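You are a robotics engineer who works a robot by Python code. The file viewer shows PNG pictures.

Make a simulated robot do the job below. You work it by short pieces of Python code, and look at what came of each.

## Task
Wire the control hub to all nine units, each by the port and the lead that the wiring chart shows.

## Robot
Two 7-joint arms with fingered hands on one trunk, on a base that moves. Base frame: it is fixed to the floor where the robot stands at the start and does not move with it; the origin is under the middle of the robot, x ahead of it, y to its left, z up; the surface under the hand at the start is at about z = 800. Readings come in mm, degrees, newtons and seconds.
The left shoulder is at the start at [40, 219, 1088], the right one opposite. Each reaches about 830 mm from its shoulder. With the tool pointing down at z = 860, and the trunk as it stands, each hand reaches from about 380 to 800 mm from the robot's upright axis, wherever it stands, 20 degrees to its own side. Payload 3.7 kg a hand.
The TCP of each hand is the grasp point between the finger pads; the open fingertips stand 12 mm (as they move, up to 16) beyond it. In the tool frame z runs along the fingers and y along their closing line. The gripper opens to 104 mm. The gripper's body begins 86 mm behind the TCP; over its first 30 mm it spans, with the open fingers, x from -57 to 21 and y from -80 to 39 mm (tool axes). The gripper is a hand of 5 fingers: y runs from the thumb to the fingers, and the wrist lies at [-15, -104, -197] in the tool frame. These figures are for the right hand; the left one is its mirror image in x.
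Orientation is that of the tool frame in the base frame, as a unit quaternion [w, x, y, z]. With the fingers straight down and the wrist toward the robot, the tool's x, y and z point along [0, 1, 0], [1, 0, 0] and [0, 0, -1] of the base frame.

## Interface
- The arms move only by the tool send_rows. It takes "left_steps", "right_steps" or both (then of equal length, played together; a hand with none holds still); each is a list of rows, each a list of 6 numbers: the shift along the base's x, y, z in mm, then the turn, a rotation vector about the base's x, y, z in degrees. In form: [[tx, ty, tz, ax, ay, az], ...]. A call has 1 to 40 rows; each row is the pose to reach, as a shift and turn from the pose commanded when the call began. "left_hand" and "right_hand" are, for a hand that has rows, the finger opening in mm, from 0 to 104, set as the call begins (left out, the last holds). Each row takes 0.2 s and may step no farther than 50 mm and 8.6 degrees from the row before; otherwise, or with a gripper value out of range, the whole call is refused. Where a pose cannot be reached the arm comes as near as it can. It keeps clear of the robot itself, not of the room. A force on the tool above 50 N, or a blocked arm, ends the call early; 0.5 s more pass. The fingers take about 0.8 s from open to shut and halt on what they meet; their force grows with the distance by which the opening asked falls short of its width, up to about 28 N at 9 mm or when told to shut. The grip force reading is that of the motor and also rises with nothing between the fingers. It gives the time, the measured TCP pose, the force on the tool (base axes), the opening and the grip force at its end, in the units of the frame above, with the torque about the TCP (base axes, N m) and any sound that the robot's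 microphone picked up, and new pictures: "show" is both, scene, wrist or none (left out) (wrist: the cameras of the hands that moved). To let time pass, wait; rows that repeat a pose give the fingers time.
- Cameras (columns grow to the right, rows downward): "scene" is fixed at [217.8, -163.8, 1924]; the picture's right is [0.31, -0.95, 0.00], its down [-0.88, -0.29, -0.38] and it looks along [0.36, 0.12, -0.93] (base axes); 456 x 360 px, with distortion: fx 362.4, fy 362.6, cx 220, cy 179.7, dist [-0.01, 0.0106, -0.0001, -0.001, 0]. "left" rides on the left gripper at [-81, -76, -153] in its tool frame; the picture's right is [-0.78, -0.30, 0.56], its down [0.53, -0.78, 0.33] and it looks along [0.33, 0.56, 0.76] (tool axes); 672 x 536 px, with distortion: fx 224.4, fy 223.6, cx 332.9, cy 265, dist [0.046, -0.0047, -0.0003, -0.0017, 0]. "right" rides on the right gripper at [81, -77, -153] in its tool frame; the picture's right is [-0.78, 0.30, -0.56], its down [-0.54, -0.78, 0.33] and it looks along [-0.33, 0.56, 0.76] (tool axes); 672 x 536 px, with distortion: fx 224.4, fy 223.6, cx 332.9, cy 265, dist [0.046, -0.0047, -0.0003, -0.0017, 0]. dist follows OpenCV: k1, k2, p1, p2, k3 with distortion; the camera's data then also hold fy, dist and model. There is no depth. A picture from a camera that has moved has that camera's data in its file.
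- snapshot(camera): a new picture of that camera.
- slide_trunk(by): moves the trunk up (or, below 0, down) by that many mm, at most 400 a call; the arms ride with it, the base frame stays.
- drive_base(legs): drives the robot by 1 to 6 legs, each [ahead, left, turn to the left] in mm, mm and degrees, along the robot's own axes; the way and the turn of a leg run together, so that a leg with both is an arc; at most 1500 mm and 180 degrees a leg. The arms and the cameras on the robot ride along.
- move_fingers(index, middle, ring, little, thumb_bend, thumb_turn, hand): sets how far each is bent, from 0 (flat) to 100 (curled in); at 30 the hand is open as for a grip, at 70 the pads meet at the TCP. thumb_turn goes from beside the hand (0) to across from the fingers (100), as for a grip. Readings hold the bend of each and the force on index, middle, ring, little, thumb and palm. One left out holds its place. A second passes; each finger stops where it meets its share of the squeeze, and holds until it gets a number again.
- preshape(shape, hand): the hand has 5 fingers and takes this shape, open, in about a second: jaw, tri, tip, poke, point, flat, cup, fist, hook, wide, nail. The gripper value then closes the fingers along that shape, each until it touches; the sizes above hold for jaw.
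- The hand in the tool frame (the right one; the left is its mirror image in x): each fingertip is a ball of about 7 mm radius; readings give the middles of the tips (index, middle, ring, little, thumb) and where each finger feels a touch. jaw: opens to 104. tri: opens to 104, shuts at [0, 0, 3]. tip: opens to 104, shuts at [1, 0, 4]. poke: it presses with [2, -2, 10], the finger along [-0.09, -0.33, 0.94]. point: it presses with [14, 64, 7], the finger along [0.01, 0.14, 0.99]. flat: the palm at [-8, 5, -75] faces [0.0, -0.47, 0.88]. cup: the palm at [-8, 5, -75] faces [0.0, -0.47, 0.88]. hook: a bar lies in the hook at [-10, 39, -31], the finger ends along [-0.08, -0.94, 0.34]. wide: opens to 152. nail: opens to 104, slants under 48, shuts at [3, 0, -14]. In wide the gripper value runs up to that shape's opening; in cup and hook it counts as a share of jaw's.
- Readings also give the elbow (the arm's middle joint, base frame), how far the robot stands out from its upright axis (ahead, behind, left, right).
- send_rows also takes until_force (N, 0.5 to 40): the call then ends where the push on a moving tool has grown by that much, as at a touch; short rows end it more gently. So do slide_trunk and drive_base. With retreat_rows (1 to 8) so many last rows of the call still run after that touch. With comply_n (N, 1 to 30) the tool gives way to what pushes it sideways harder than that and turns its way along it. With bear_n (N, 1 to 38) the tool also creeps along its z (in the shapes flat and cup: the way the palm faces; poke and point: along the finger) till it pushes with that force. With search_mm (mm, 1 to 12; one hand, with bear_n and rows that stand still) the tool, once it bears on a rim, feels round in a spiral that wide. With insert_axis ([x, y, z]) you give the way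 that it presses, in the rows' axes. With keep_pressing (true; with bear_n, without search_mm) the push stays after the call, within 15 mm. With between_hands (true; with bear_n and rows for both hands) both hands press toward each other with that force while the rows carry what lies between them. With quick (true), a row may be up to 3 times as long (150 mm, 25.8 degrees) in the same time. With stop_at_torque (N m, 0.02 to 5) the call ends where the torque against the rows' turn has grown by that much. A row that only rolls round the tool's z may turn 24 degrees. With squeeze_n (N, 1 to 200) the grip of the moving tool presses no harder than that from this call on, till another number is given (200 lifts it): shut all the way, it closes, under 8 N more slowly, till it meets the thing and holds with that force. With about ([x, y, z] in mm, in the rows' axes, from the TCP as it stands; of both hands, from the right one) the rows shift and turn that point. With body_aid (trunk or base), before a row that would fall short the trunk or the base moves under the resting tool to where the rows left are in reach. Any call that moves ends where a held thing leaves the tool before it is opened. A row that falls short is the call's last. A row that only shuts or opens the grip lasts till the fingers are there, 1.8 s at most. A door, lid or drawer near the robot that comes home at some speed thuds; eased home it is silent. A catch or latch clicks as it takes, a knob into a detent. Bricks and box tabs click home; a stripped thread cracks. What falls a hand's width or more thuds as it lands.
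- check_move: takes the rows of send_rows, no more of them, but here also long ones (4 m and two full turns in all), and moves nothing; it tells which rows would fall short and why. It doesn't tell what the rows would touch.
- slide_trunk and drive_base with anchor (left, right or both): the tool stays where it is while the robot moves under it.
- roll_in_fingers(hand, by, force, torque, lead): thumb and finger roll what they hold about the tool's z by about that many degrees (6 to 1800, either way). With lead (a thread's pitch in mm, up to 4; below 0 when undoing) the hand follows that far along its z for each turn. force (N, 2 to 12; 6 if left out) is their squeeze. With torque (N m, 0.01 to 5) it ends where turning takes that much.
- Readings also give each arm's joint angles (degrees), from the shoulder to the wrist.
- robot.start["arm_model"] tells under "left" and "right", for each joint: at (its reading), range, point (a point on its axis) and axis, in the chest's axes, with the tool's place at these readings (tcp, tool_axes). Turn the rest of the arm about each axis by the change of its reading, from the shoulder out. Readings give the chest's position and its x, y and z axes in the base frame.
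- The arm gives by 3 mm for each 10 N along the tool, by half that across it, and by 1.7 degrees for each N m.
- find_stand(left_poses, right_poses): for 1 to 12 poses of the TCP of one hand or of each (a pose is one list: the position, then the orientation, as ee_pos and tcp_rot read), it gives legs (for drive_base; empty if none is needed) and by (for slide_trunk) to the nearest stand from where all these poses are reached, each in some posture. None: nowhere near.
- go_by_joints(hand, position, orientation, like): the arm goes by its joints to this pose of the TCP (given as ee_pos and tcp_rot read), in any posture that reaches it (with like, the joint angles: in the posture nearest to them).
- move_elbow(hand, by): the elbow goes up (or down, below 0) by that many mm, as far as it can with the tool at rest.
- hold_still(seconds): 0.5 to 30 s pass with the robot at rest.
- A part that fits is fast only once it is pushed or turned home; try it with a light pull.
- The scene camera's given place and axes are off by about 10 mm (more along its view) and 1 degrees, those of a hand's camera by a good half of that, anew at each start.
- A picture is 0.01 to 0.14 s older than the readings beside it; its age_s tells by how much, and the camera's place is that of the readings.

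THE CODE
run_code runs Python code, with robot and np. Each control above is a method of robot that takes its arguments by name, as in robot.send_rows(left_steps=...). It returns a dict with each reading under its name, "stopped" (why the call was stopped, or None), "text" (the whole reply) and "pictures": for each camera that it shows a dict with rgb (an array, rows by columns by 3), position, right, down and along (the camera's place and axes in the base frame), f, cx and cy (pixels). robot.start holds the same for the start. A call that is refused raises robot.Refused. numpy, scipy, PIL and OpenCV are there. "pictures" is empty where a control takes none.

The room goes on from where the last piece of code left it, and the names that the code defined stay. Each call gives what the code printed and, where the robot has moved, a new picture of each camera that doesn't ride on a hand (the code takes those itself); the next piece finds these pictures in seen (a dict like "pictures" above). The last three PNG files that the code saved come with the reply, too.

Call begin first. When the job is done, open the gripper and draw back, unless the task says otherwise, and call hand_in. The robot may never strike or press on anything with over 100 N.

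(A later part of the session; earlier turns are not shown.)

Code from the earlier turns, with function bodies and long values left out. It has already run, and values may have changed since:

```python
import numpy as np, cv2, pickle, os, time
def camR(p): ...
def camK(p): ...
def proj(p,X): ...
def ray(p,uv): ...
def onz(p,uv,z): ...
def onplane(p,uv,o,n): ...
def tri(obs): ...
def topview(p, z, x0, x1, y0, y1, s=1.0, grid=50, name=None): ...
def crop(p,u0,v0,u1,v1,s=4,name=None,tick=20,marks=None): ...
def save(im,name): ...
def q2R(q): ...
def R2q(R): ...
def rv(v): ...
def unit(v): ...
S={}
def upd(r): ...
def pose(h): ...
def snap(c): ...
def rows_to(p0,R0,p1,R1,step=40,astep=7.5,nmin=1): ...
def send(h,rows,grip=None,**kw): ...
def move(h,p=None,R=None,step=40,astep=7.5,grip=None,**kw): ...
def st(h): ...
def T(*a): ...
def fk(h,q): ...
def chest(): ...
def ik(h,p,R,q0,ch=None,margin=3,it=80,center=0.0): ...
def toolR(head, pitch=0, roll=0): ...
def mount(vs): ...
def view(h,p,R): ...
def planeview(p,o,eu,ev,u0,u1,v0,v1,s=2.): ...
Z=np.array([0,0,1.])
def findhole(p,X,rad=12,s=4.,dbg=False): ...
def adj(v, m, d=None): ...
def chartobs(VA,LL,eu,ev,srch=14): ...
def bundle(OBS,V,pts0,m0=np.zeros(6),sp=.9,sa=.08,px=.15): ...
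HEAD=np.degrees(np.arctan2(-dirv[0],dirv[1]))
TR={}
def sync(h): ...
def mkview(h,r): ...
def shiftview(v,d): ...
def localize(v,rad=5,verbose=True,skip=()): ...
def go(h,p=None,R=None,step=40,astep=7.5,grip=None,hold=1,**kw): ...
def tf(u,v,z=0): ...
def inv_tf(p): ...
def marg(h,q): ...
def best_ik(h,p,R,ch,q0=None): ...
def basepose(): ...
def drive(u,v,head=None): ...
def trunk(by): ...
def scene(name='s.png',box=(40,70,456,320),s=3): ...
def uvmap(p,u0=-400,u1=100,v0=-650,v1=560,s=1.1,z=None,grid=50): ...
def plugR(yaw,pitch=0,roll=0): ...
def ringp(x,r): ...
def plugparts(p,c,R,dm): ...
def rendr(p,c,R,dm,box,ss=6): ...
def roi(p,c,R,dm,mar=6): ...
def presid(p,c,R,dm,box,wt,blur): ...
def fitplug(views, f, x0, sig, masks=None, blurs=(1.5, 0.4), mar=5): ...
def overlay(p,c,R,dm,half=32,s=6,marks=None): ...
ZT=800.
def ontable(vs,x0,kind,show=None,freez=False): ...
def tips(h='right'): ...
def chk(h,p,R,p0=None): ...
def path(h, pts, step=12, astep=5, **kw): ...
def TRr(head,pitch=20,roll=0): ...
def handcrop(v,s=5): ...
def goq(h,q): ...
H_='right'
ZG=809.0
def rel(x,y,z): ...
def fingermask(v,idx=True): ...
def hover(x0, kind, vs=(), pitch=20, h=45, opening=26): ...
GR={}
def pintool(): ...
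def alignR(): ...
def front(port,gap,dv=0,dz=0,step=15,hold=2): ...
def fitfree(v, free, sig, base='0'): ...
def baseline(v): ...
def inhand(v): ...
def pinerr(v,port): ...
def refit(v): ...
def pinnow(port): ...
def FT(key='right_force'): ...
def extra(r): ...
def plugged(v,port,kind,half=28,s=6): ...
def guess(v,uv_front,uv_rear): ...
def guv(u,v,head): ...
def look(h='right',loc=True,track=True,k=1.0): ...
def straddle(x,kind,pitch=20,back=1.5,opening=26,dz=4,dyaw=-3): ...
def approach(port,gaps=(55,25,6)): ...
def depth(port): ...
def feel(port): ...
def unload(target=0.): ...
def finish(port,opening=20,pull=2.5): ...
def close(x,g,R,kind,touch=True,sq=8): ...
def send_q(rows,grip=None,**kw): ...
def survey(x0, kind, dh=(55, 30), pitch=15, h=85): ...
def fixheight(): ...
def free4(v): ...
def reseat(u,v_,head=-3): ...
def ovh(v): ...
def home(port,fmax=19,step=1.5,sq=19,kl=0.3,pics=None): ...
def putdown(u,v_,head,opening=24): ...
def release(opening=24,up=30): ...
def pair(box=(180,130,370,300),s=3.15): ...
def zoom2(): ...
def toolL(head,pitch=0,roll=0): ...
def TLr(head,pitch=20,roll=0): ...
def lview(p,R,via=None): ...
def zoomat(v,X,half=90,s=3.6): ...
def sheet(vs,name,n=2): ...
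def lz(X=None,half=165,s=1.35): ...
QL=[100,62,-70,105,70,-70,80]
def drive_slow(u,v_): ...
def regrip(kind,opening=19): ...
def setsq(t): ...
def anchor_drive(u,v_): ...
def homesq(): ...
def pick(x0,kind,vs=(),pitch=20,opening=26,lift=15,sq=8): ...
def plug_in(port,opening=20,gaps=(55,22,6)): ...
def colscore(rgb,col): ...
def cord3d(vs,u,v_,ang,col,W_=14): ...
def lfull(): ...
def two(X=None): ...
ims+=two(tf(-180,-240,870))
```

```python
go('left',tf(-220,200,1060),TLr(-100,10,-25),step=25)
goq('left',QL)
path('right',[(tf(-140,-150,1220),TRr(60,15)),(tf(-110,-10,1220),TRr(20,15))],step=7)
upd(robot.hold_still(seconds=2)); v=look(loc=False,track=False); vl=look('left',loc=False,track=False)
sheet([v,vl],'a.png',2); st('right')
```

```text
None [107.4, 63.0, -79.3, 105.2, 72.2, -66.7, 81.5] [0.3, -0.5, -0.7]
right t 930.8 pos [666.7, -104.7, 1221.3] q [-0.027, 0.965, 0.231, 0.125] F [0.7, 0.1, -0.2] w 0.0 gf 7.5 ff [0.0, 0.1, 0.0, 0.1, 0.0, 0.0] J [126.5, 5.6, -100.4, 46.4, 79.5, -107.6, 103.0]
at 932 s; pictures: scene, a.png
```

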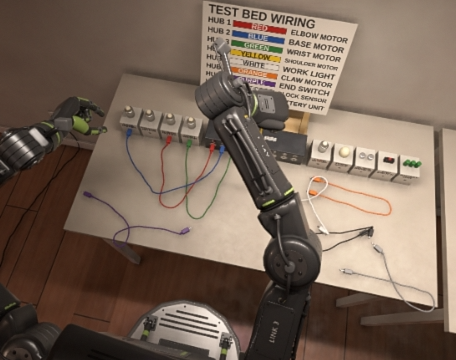

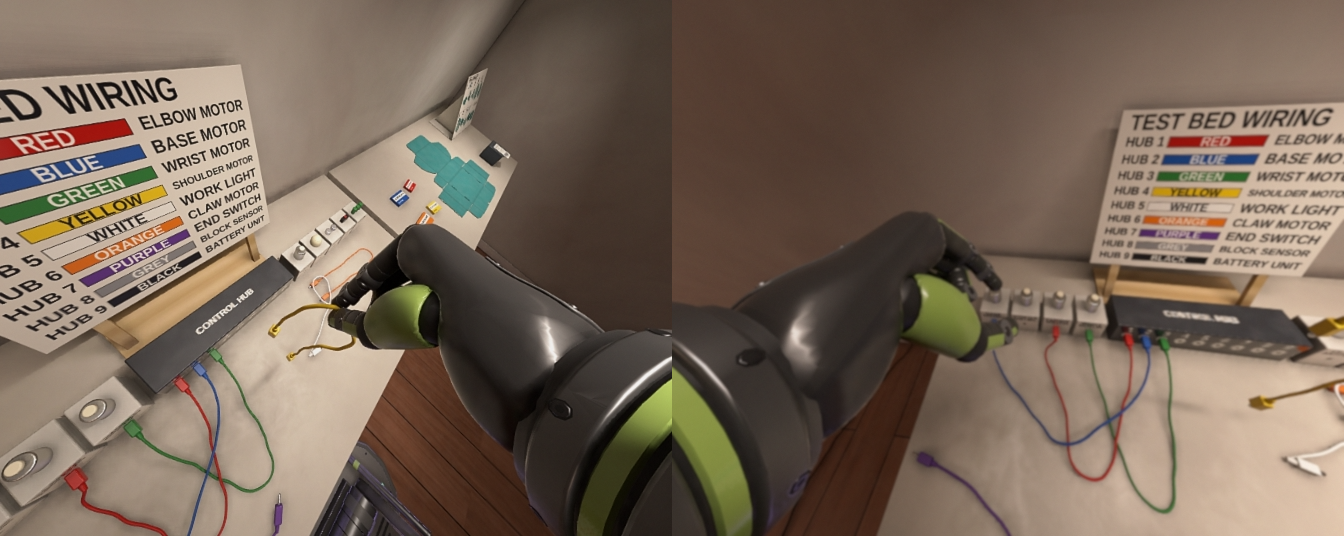

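```python
vl['position']=vl['position']; 
for a_,b_ in [((291,357),(590,402)),((274,331),(653,326))]:
    X,e=tri([(v,a_),(vl,b_)]); print(inv_tf(X)-inv_tf(TR['right'][0]),e)
path('right',[(tf(-75,-15,1200),TRr(90,10))],step=7,astep=3); upd(robot.hold_still(seconds=2))
path('right',[(tf(-75,-15,1150),None),(tf(-120,-15,1090),None)],step=6)
ims=[look(loc=False,track=False)]
path('right',[(tf(-170,-15,1020),None),(tf(-230,-15,940),None)],step=6)
ims.append(look(loc=False,track=False)); sheet(ims,'a.png',2); st('right')
```

```text
[  -7.45   -3.93 -336.39] [5.97, 13.82]
[  41.19   14.48 -184.43] [4.04, 8.4]
right t 956.5 pos [546.7, -125.3, 941.2] q [-0.066, 0.663, 0.743, 0.059] F [-1.0, 0.0, -0.8] w 0.0 gf 7.7 ff [0.0, 0.0, 0.1, 0.1, 0.0, 0.1] J [101.7, 51.1, -99.3, 119.3, 63.1, -65.4, 78.7]
at 957 s; pictures: scene, a.png
```

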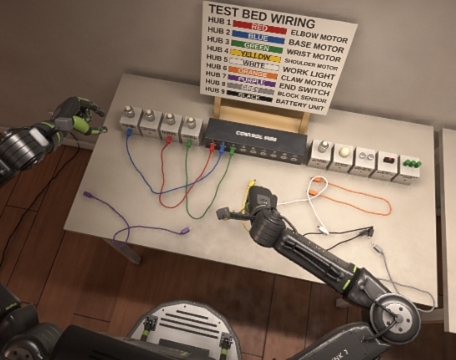

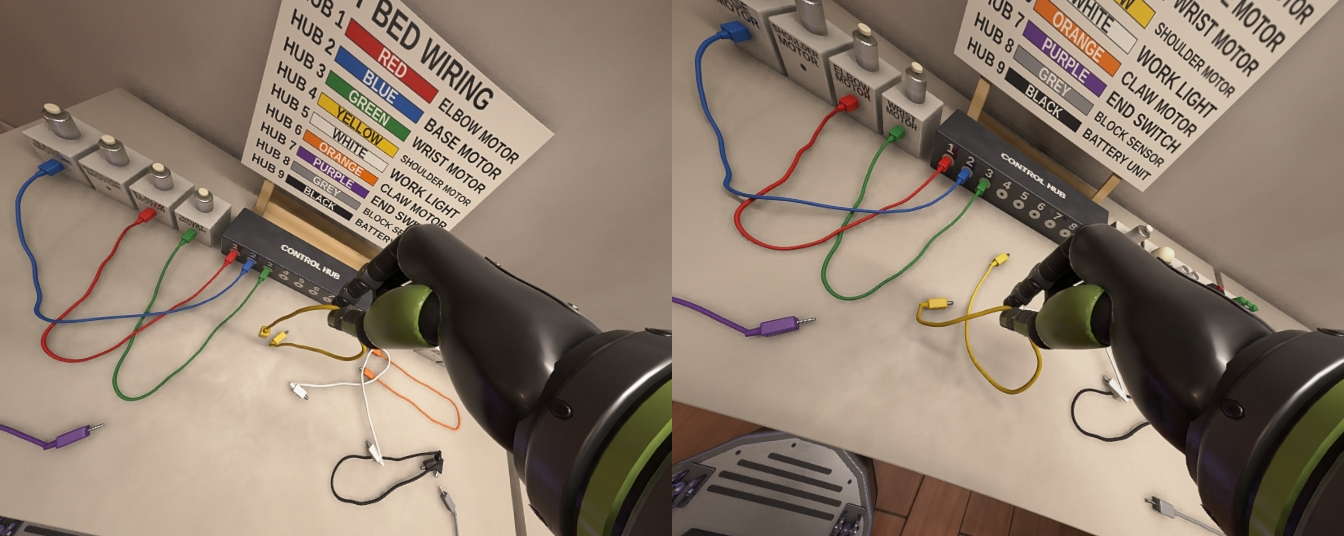

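```python
path('right',[(tf(-190,0,1000),None),(tf(-160,10,1035),None)],step=6); upd(robot.hold_still(seconds=1.5))
ims=[zoomat(look(loc=False,track=False),tf(-170,20,830),110,2)]
path('right',[(tf(-160,10,1005),None),(tf(-215,-35,985),None)],step=5)
ims.append(zoomat(look(loc=False,track=False),tf(-170,20,830),110,2))
path('right',[(tf(-255,-60,930),None)],step=6)
ims.append(zoomat(look(loc=False,track=False),tf(-170,20,830),110,2)); sheet(ims,'a.png',3)
```

```text
at 972 s; pictures: scene, a.png
```

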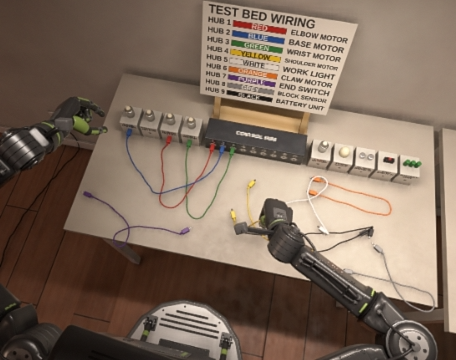

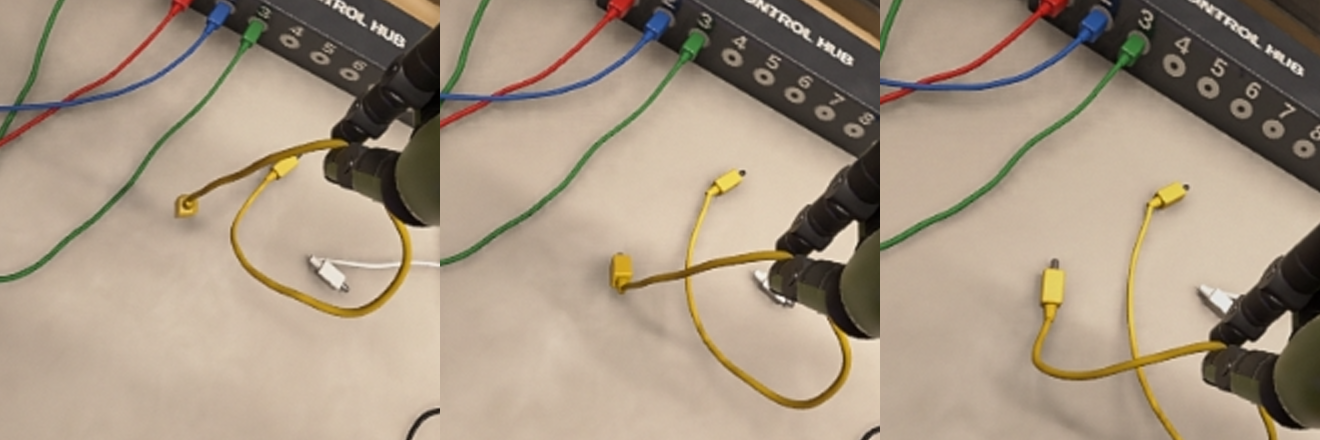

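```python
path('right',[(tf(-265,-70,870),None),(tf(-270,-80,822),None)],step=6)
v=look(); ims=[v]
release(28,60); 
go('right',tf(-190,-150,940),TRr(90,0),hold=2); va=look(); ims.append(va)
go('right',tf(-200,-330,940),TRr(100,0),hold=2); vb=look()
sheet([uvmap(va,-400,20,-200,200,1.6),uvmap(vb,-400,20,-480,-80,1.6)],'a.png',2)
```

```text
at 984 s; pictures: scene, a.png
```

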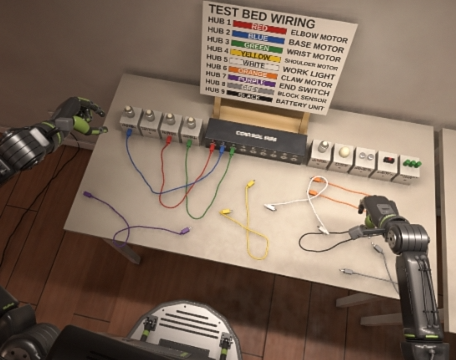

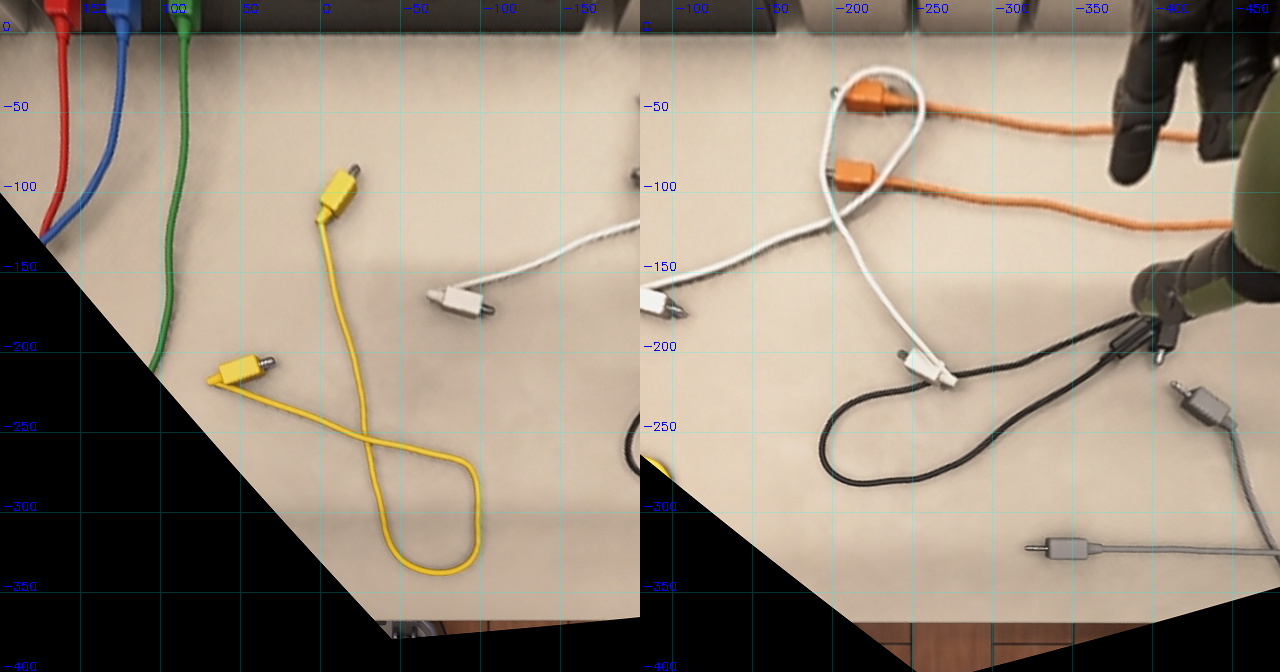

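```python
go('right',tf(-200,-300,960),TRr(50,15))
drive(-700,470)
x,ims,vs=survey(guv(-100,-11,-33),'barrel',dh=(70,35)); sheet(ims,'a.png',4)
print(best_ik('right',[x[0],x[1],812],toolR(x[2]-3,20),chest(),S['right_joint angles'])[:2])
ok=pick(x[:3],'barrel',vs,sq=12); print(ok); st('right')
```

```text
base [-700.35  466.98] 5.5
  plug [ 674.63 -107.01  -27.15  806.  ] err 10.5
(np.float64(17.044224333813958), array([ 69.63,  30.15, -69.81,  41.31,  32.59, -97.96, 141.26]))
  plug [ 674.45 -106.66  -26.92  806.99] err 10.9
  straddle: plug moved by [-0.65  0.44] err 10.7 hand off [-0.84  0.47  0.55] ff [0.1, 0.0, 0.0, 0.0, 0.0, 0.1]
  touch z 809.4 ff [0.0, 0.0, 0.0, 0.0, 0.6, 0.1]
  closed w 10.6 ff [4.6, 0.1, 0.0, 0.1, 4.6, 0.1] plug [ 674.57 -107.08  -27.2 ] in tool [ 0.53 -0.66  5.42] [ 0.94 -0.05  0.34] err 9.8 tips (array([ 0.5, 10.7,  4. ]), array([  0. , -12.1,   2.9]))
  height fix -1.5
  squeeze asked 200 got 10.7 10.6
  baseline [-0.12 -0.42 -1.63] 8.6 c [-0.25  0.42  6.72] axis [ 0.94 -0.02  0.34] off-normal deg -0.5 -8.2
True
right t 1003.2 pos [672.9, -107.3, 827.2] q [0.046, 0.951, -0.255, 0.168] F [0.4, 0.0, -0.6] w 10.8 gf 13.0 ff [10.7, 0.2, 0.0, 0.0, 10.6, 0.0] J [78.8, 33.1, -91.8, 45.2, 51.3, -95.6, 147.2]
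at 1003 s; pictures: scene, a.png, p.png
```

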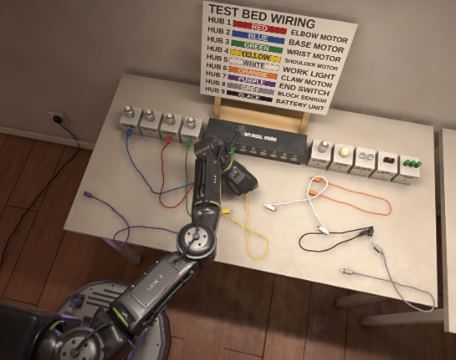

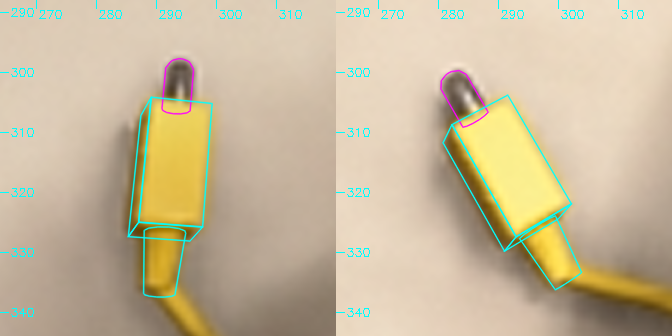

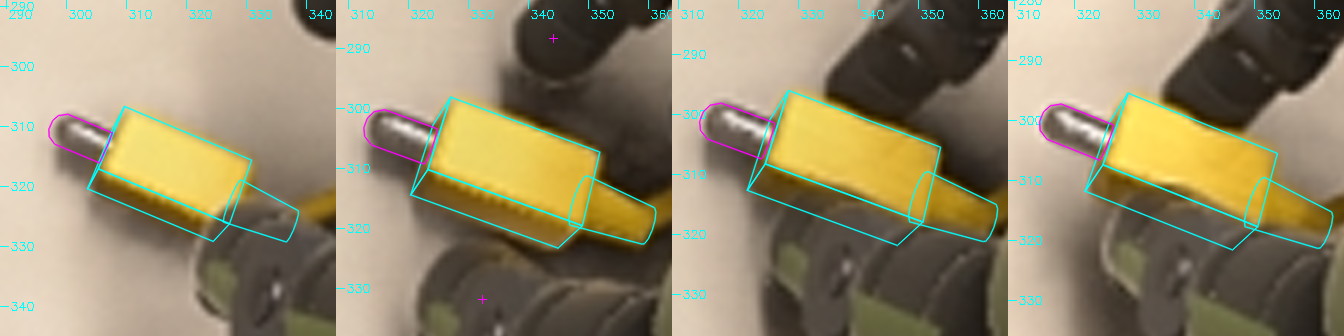

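```python
ok=path('right',[(tf(-150,-10,920),TRr(-15,35)),(tf(-200,0,1100),TRr(25,65)),(tf(-210,10,1300),TRr(45,85)),(tf(-200,20,1410),TRr(50,90))],step=10)
upd(robot.hold_still(seconds=1)); ims=[look('left',loc=False,track=False)]
print(best_ik('right',tf(-70,385,1400),TRr(50,90),chest(),S['right_joint angles'])[:2],chk('right',tf(-70,385,1400),TRr(50,90)))
ok=path('right',[(tf(-80,385,1410),None)],step=6); upd(robot.hold_still(seconds=2))
v=look(loc=False,track=False); vl=look('left',loc=False,track=False); sheet(ims+[v,vl],'a.png',2); st('right')
```

```text
(np.float64(40.13454390004827), array([ 90.7 ,  17.13, -33.71,  87.1 ,  27.46, -71.36, 118.37])) every row is in reach
right t 1036.7 pos [650.9, 288.5, 1410.2] q [-0.335, 0.624, 0.337, 0.62] F [0.4, -0.4, -0.6] w 10.3 gf 12.8 ff [11.3, 0.1, 0.0, 0.0, 11.3, 0.1] J [112.0, 32.7, -68.3, 88.6, 44.1, -58.6, 140.7]
at 1037 s; pictures: scene, a.png
```

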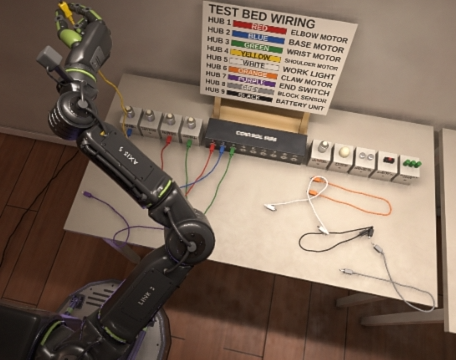

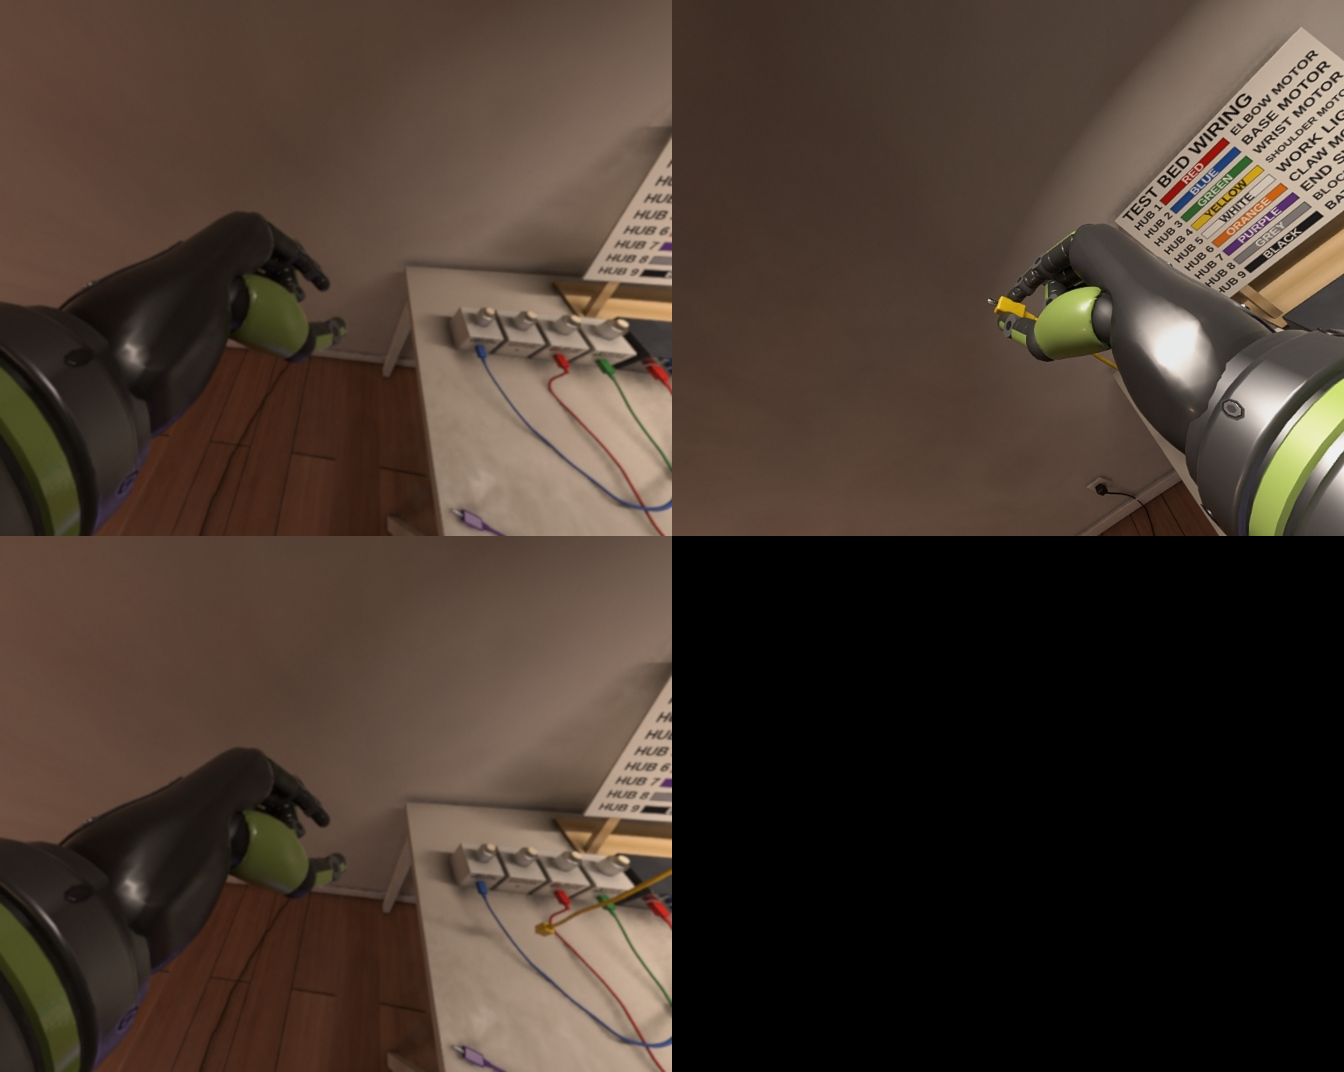

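```python
ok=path('right',[(tf(-125,475,1400),None)],step=5); upd(robot.hold_still(seconds=2))
ok=path('right',[(tf(-125,475,1362),None),(tf(-150,415,1330),TRr(48,85)),(tf(-180,340,1250),TRr(40,75))],step=6)
vl=look('left',loc=False,track=False); ims=[crop(vl,340,250,672,536,2,tick=0)]
ok=path('right',[(tf(-190,220,1120),TRr(15,55)),(tf(-160,90,980),TRr(-5,35)),(tf(-110,25,880),TRr(-15,22))],step=9)
v=look(); ims.append(v); sheet(ims,'a.png',2); st('right')
```

```text
right t 1065.5 pos [663.4, -72.7, 881.5] q [0.011, 0.979, -0.073, 0.19] F [0.0, -0.4, -0.4] w 9.8 gf 12.5 ff [10.9, 0.0, 0.0, 0.0, 10.9, 0.0] J [83.6, 46.5, -91.8, 75.8, 47.4, -95.6, 141.7]
at 1066 s; pictures: scene, a.png
```

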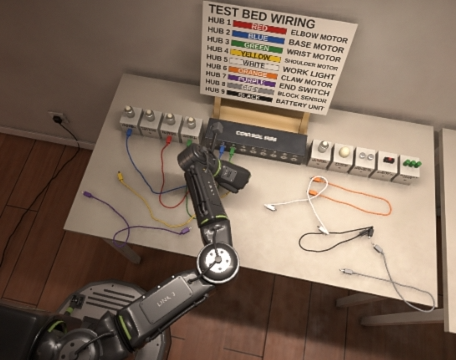

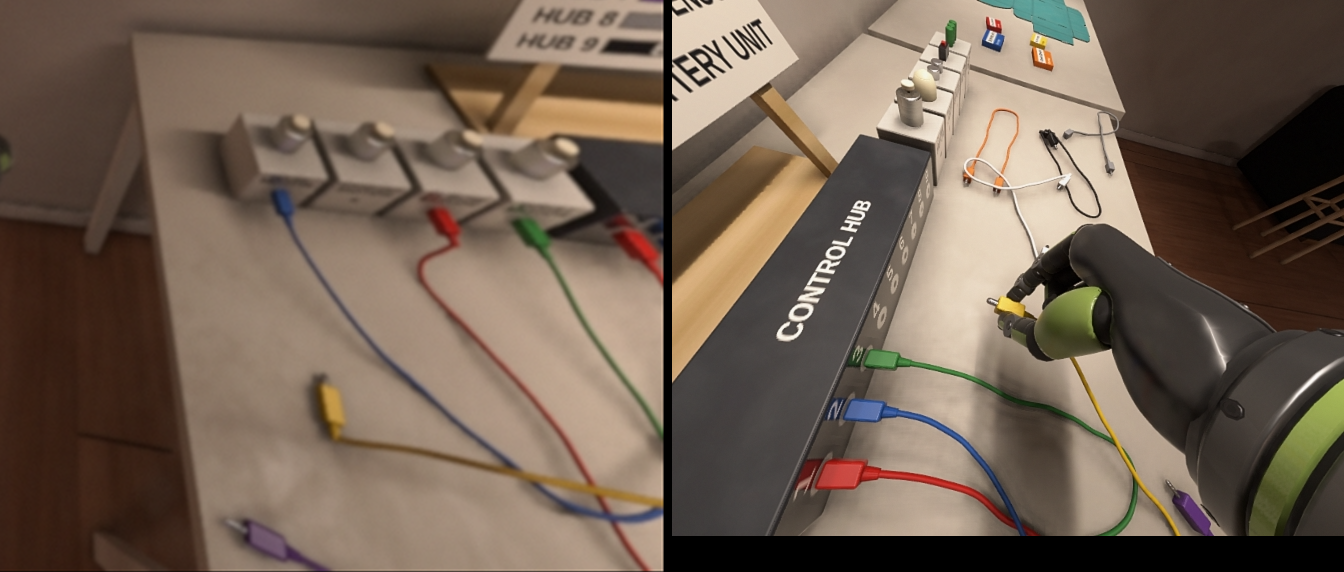

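```python
anchor_drive(-660,400); setsq(8)
front('h4',65,step=10); v=look(); sheet([ovh(GR['vb']),ovh(v)],'a.png',2); print(free4(GR['vb']),free4(v),tips())
```

```text
base None [-653.56  397.31    0.  ] hand [-110.79   24.72  882.7 ]
  squeeze asked 20.363636363636363 got 8.6 8.6
(array([ 0.04, -0.23, -0.04, -1.32]), np.float64(10.035013627463938)) (array([ 1.2 ,  0.48, -7.35, -5.58]), np.float64(14.006283363546649)) (array([ 1.2, 10.1,  3.8]), array([  1.3, -12. ,   3.3]))
at 1071 s; pictures: scene, a.png
```

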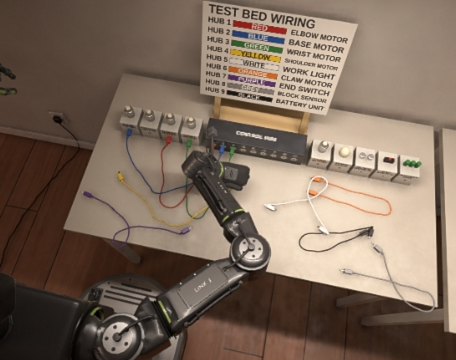

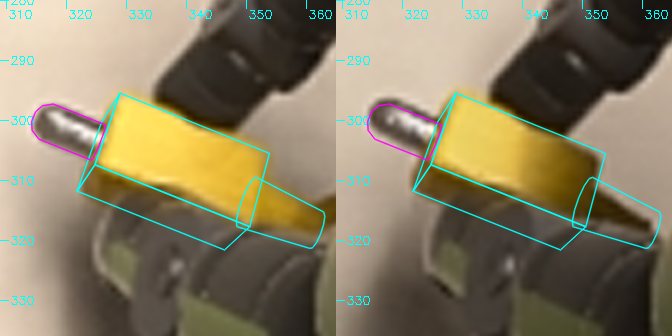

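```python
va=plug_in('h4',opening=19)
if va is not None:
    go('right',tf(-190,250,960),TRr(65,15)); vb=look(); save(uvmap(vb,-400,20,50,540,1.5),'b.png')
```

```text
squeeze asked 20.363636363636363 got 8.0 8.1
  refit [ 0.56  0.71 -0.06] 16.2
  gap 55 pin [-55.31   0.77   2.12] F [ 0.55  0.19 -0.07]
  refit [0.63 0.67 0.47] 18.5
  gap 22 pin [-21.16   1.06  -0.04] F [ 0.22  0.14 -0.57]
  gap 6 pin [-5.39 -0.31 -0.03] F [-0.31  0.08 -0.38]
  axis in tool [ 0.94 -0.03  0.34] (array([ 1.2, 10.1,  3.8]), array([  0.6, -12.3,   2.3]))
  stopped: stopped in row 12 (right hand): the force on the tool changed by as much as was asked; the commanded pose now lies on the row's line, as far along as the tool got
  felt [ 4.74 -1.47 -0.61] [-1.44 -1.14 -0.8 ] []
  home 5.1:2.9(-0.3,0.3|-0.9) 6.3:4.2(0.8,0.8|-0.9) 7.4:6.7(-0.7,0.6|-0.8) 8.2:8.7(-0.8,1.0|-1.1) 9.0:10.9(-1.0,1.4|-1.1) 10.2:8.9(-2.0,0.6|-0.3)['heard: snap'] 11.2:9.6(-1.6,0.5|-0.3) 12.7:11.9(-1.4,-0.2|-1.1) | lat [ 0.13 -0.72]
  unloaded [ 0.28 -0.46  0.5 ] [ 9.9   1.18 -1.34]
  pull [ 2.21 -0.56 -0.3 ] [ 8.01  0.16 -2.12]
  open 19.9 [0.1, 0.0, 0.0, 0.0, 0.3, 0.0] [-0.12  0.02  0.22] []
at 1103 s; pictures: scene, a.png, b.png
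```

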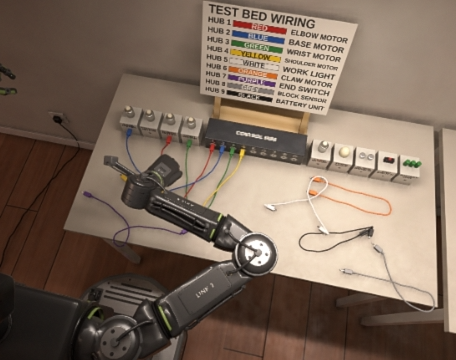

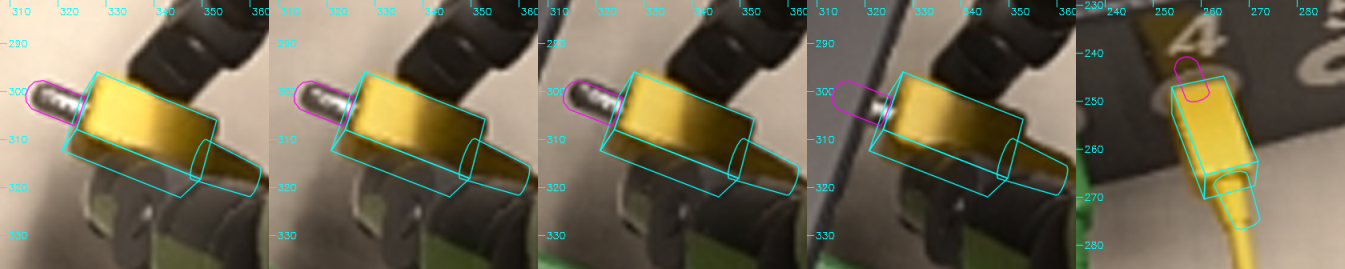

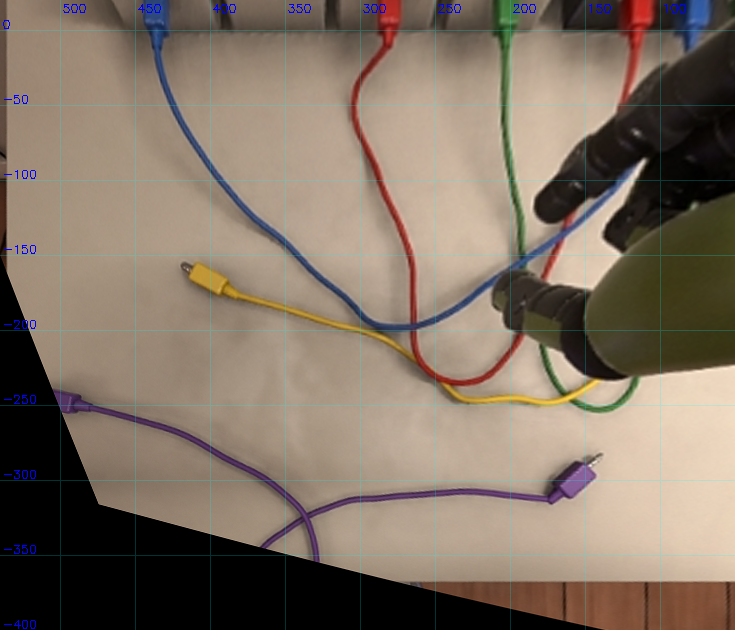

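```python
drive(-660,570)
x,ims,vs=survey(guv(-166,402,60),'barrel',dh=(35,-25))
ok=pick(x[:3],'barrel',vs); print(ok)
if ok:
    path('right',[(tf(-205,385,900),TRr(60,30)),(tf(-190,350,1000),TRr(45,45)),(tf(-120,345,990),TRr(20,40)),(tf(-95,354,885),TRr(0,22))],step=10)
    v=look(); sheet([v],'b.png',1); va=plug_in('shoulder')
```

```text
base [-669.1   572.11] 7.1
  plug [565.45 294.93  68.97 805.48] err 6.0
  plug [565.45 294.74  68.48 805.8 ] err 5.7
  straddle: plug moved by [-0.66 -1.26] err 4.9 hand off [-0.92 -1.93 -0.24] ff [0.0, 0.0, 0.0, 0.0, 0.0, 0.0]
  touch z 809.0 ff [0.2, 0.1, 0.1, 0.0, 2.2, 0.0]
  closed w 10.3 ff [3.5, 0.0, 0.1, 0.0, 4.2, 0.1] plug [565.03 294.39  71.24] in tool [ 0.81 -0.32  7.09] [ 0.93 -0.1   0.34] err 5.6 tips (array([ 1.2, 10.6,  4.5]), array([ -0.3, -13.1,   3.5]))
  height fix -0.0
  squeeze asked 19.692307692307693 got 8.6 8.6
  baseline [-0.11  0.71 -4.54] 6.8 c [ 0.63 -0.93  7.04] axis [ 0.94 -0.02  0.35] off-normal deg 0.7 -3.7
True
  squeeze asked 19.692307692307693 got 8.2 8.3
  refit [ 0.2  -0.46  0.81] 14.1
  gap 55 pin [-53.51  -0.53  -0.36] F [-0.02 -0.23 -0.44]
  refit [ 0.29 -0.46  1.02] 13.4
  gap 22 pin [-21.59   0.71   0.39] F [ 0.43  0.41 -0.37]
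  gap 6 pin [-5.79 -0.21 -0.44] F [ 0.31 -0.08 -0.35]
  axis in tool [ 0.94 -0.04  0.35] (array([ 1.1, 10.2,  3.2]), array([  1.6, -12.9,   2.9]))
  stopped: stopped in row 13 (right hand): the force on the tool changed by as much as was asked; the commanded pose now lies on the row's line, as far along as the tool got
  felt [ 5.76 -1.38  0.24] [-1.81 -0.9  -0.5 ] []
  home 6.7:4.3(-1.1,0.2|0.0) 7.3:5.3(-0.3,0.3|-1.5) 8.4:7.9(-1.6,-0.3|-1.5) 9.1:10.8(-1.5,0.6|-1.9) 8.7:13.4(-1.8,1.4|-1.9) 9.8:14.7(-3.1,1.0|-1.9) 13.4:11.7(-4.1,-0.2|-1.9)['heard: snap'] | lat [ 1.35 -0.41]
  unloaded [ 0.31 -0.63 -0.41] [10.52  0.84 -1.82]
  pull [ 3.1  -0.39 -0.46] [10.   -0.16 -0.78]
  open 20.5 [0.0, 0.0, 0.0, 0.1, 0.0, 0.0] [-0.67 -0.03 -0.03] []
at 1158 s; pictures: scene, p.png, b.png, a.png
```

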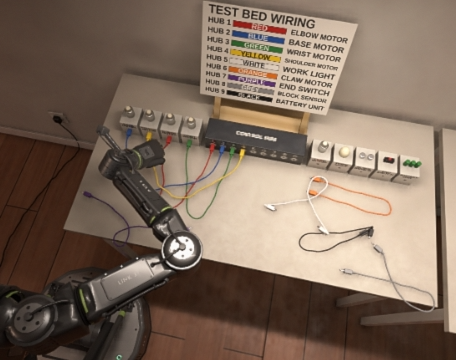

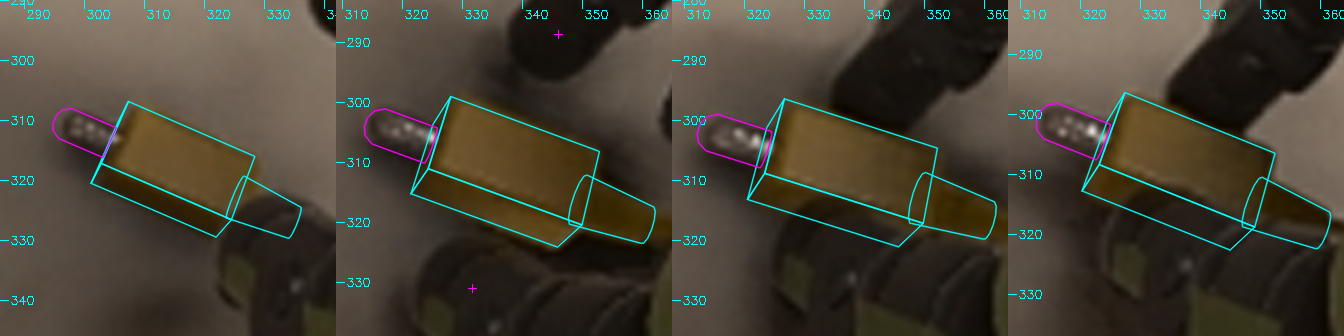

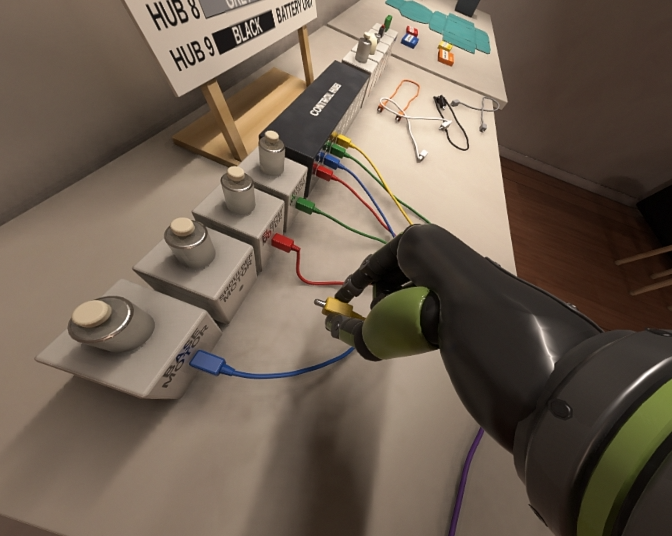

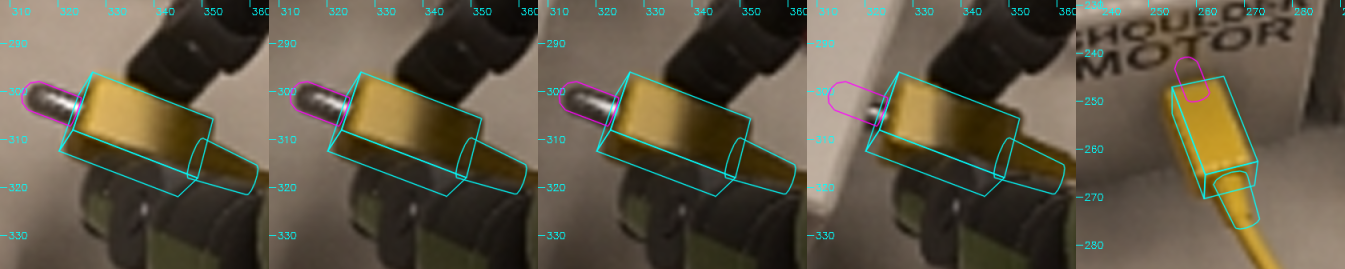

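```python
go('right',tf(-200,270,960),TRr(70,15))
drive(-700,40)
PV=[]
for p,R in [(tf(-180,-140,880),TRr(90,5)),(tf(-215,-295,880),TRr(70,10)),(tf(-180,-300,880),TRr(120,5)),(tf(-190,-440,880),TRr(95,5))]:
    go('right',p,R,hold=2); PV.append(look())
sheet([uvmap(PV[0],-210,-120,-150,-30,5,z=808,grid=20),uvmap(PV[1],-250,-160,-310,-190,5,z=808,grid=20),uvmap(PV[2],-250,-160,-310,-190,5,z=808,grid=20),uvmap(PV[3],-240,-150,-450,-330,5,z=808,grid=20)],'a.png',2)
```

```text
base [-701.66   50.73] 6.1
  off target right [-5.6  1.1  3.4] 0.3
at 1171 s; pictures: scene, a.png
```

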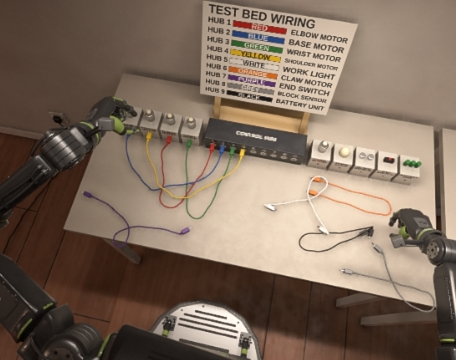

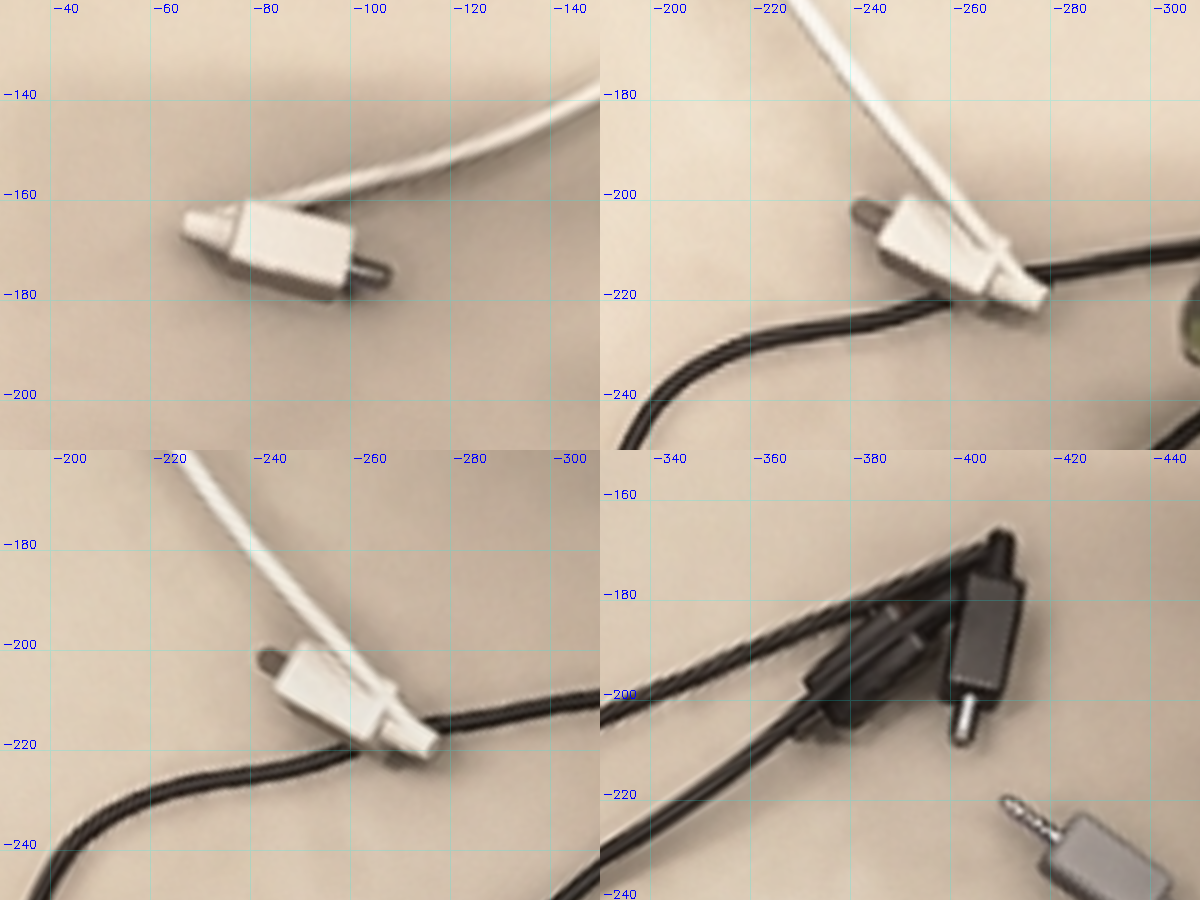

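```python
def swing(x,dang,handside=-90,press=2.0,fwd=0):
    # turn a lying plug about its cord joint by dang, with both shut tips on its top
    d=plugR(x[2])[:,0]; c=np.array([x[0],x[1],ZT+12])+d*fwd; J=np.array([x[0],x[1],0])-d*22
    R=toolR(x[2]+handside,8); tc=np.array([0.5,-0.5,3.6])
    go(H_,c+Z*45-R@tc,R,grip=3,step=25,hold=3); look()
    go(H_,c+Z*13-R@tc,R,step=8,hold=2); v=look(k=.5)
    go(H_,c+Z*11-R@tc,R,step=8,hold=1)
    r=send_q([[0,0,-i*.8,0,0,0] for i in range(1,14)],until_force=press+.5); v=look(k=1); p0,R0=TR[H_]
    print('  pressed at',(p0+R0@tc-c).round(1),S['right_finger forces'],FT())
    if (p0+R0@tc)[2]<ZT+15: print('  missed the top'); return False
    send(H_,[[0,0,-.4,0,0,0]])
    n=int(abs(dang)/4)+1; rows=[]
    for i in range(1,n+1):
        a=dang*i/n; Ra=rv([0,0,a]); Jp=J+Z*p0[2]; rows.append(np.r_[Jp+Ra@(p0-Jp)-p0,0,0,a])
    r=send(H_,rows+[rows[-1]]); print('  after',S['right_finger forces'],FT()); look()
    go(H_,TR[H_][0]+Z*40,None,step=10); return True
x,ims=ontable([PV[0]],guv(-169,-88,256),'barrel'); sheet(ims,'p.png',1)
ok=swing(x,-95)
go('right',tf(-175,-120,890),TRr(100,5),grip=26,hold=2); va=look(); sheet([uvmap(va,-230,-120,-150,-10,4.5,z=808,grid=20)],'a.png',1)
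```

```text
plug [ 616.28 -190.71  260.18  806.05] err 6.9
  pressed at [-0.5  3.   9.3] [0.0, 0.0, 0.0, 0.0, 0.6, 0.0] [0.3  0.87 0.5 ]
  after [0.0, 0.0, 0.1, 0.0, 0.0, 0.0] [-0.25  0.43 -0.1 ]
at 1188 s; pictures: scene, p.png, a.png
```

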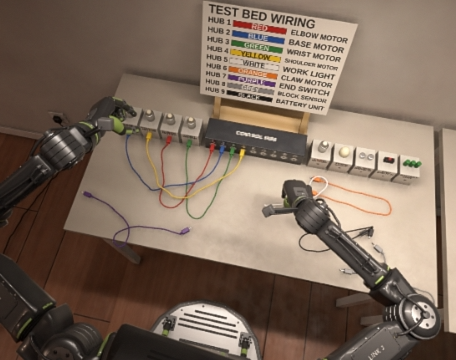

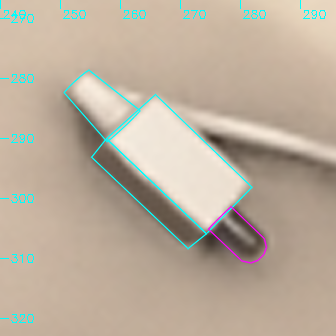

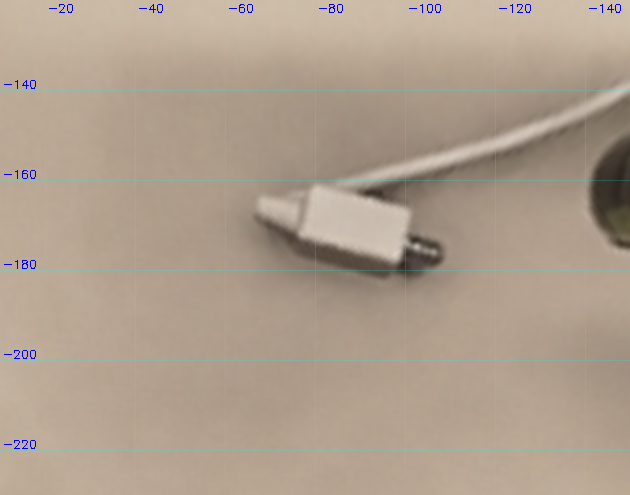

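```python
def swing(x,dang,handside=-90,press=3.0,fwd=0):
    d=plugR(x[2])[:,0]; c=np.array([x[0],x[1],ZT+12])+d*fwd; J=np.array([x[0],x[1],0])-d*22
    R=toolR(x[2]+handside,5); tc=np.array([0.5,-0.5,3.6])
    go(H_,c+Z*45-R@tc,R,grip=3,step=25,hold=3); look()
    go(H_,c+Z*15-R@tc,R,step=8,hold=2); v=look(k=.5)
    go(H_,c+Z*12-R@tc,R,step=8,hold=2)
    r=send_q([[0]*6]*10,bear_n=press,insert_axis=[0,0,-1]); v=look(k=1); p0,R0=TR[H_]
    print('  pressed at',(p0+R0@tc-c).round(1),S['right_finger forces'],FT(),r['stopped'])
    if (p0+R0@tc)[2]<ZT+15: print('  missed the top'); go(H_,TR[H_][0]+Z*40,None,step=10); return False
    n=int(abs(dang)/4)+1; rows=[]
    for i in range(1,n+1):
        a=dang*i/n; Ra=rv([0,0,a]); Jp=J+Z*p0[2]; rows.append(np.r_[Jp+Ra@(p0-Jp)-p0,0,0,a])
    r=send(H_,rows+[rows[-1]],bear_n=press,insert_axis=[0,0,-1]); print('  after',S['right_finger forces'],FT()); look()
    go(H_,TR[H_][0]+Z*40,None,step=10); return True
x,ims=ontable([va],x[:3],'barrel')
ok=swing(x,-95)
go('right',tf(-175,-120,890),TRr(100,5),grip=26,hold=2); va=look(); sheet([uvmap(va,-230,-120,-150,-10,4.5,z=808,grid=20)],'a.png',1)
```

```text
plug [ 615.23 -190.91  260.13  806.38] err 5.7
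  pressed at [-0.7 -0.   9.1] [1.7, 0.0, 0.0, 0.0, 1.4, 0.1] [ 0.56 -1.27  2.3 ] None
  after [0.0, 0.1, 0.0, 0.1, 0.0, 0.0] [-0.11 -0.09 -0.7 ]
at 1203 s; pictures: scene, a.png
```

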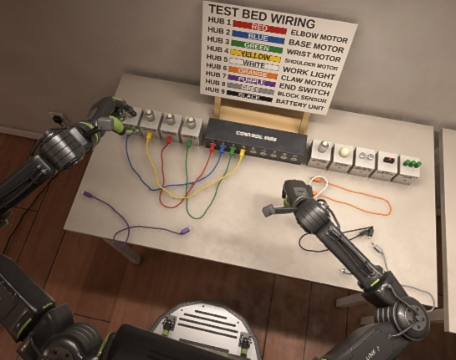

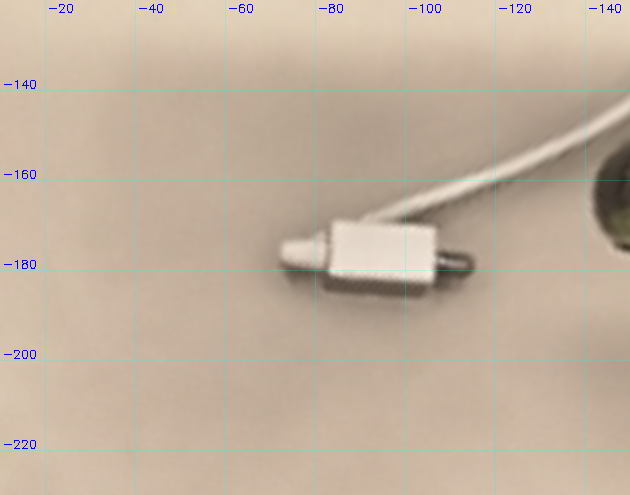

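```python
def nudge(x,dang,handhead,arm=17,piv=9,lead='index'):
    # push the rear of a lying plug sideways so that it turns by dang about a point near its front
    sg=np.sign(dang); P=np.array([x[0],x[1],0])+plugR(x[2])[:,0]*piv; rad=arm+piv
    R=toolR(handhead,5); send(H_,[[0]*6]*3,3); ti,tt=tips(); tc=ti if lead=='index' else tt
    def pos(a):
        d=plugR(x[2]+a)[:,0]; side=np.cross(Z,d)*sg
        return P-d*rad+side*11.5
    p0=pos(-sg*12)
    go(H_,p0+Z*(ZG+40)-R@tc,R,step=25,hold=2); look()
    go(H_,p0+Z*(ZG+5)-R@tc,R,step=8,hold=2); look(k=.5)
    r=send_q([[0,0,-i*.8,0,0,0] for i in range(1,14)],until_force=2.0); v=look(); z=(v['tp']+v['tR']@tc)[2]; print('  touch',z)
    if z>812: go(H_,TR[H_][0]+Z*40,None,step=10); return False
    z+=1.0; ims=[]
    path(H_,[(pos(a)+Z*z-R@tc,R) for a in np.linspace(-sg*12,dang,int(abs(dang)/6)+3)],step=3)
    v=look(); sheet([handcrop(v,4)],'p.png',1)
    go(H_,TR[H_][0]+Z*40+np.cross(Z,plugR(x[2]+dang)[:,0])*sg*3,None,step=8); return True
x,ims=ontable([va],guv(-177,-95,268),'barrel')
ok=nudge(x,-80,HEAD+75)
go('right',tf(-175,-130,890),TRr(100,5),grip=26,hold=2); va=look(); sheet([uvmap(va,-220,-110,-160,-20,4.5,z=808,grid=20)],'a.png',1)
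```

```text
plug [ 609.7  -197.46  271.11  806.22] err 5.8
  touch 808.284806918009
at 1221 s; pictures: scene, p.png, a.png
```

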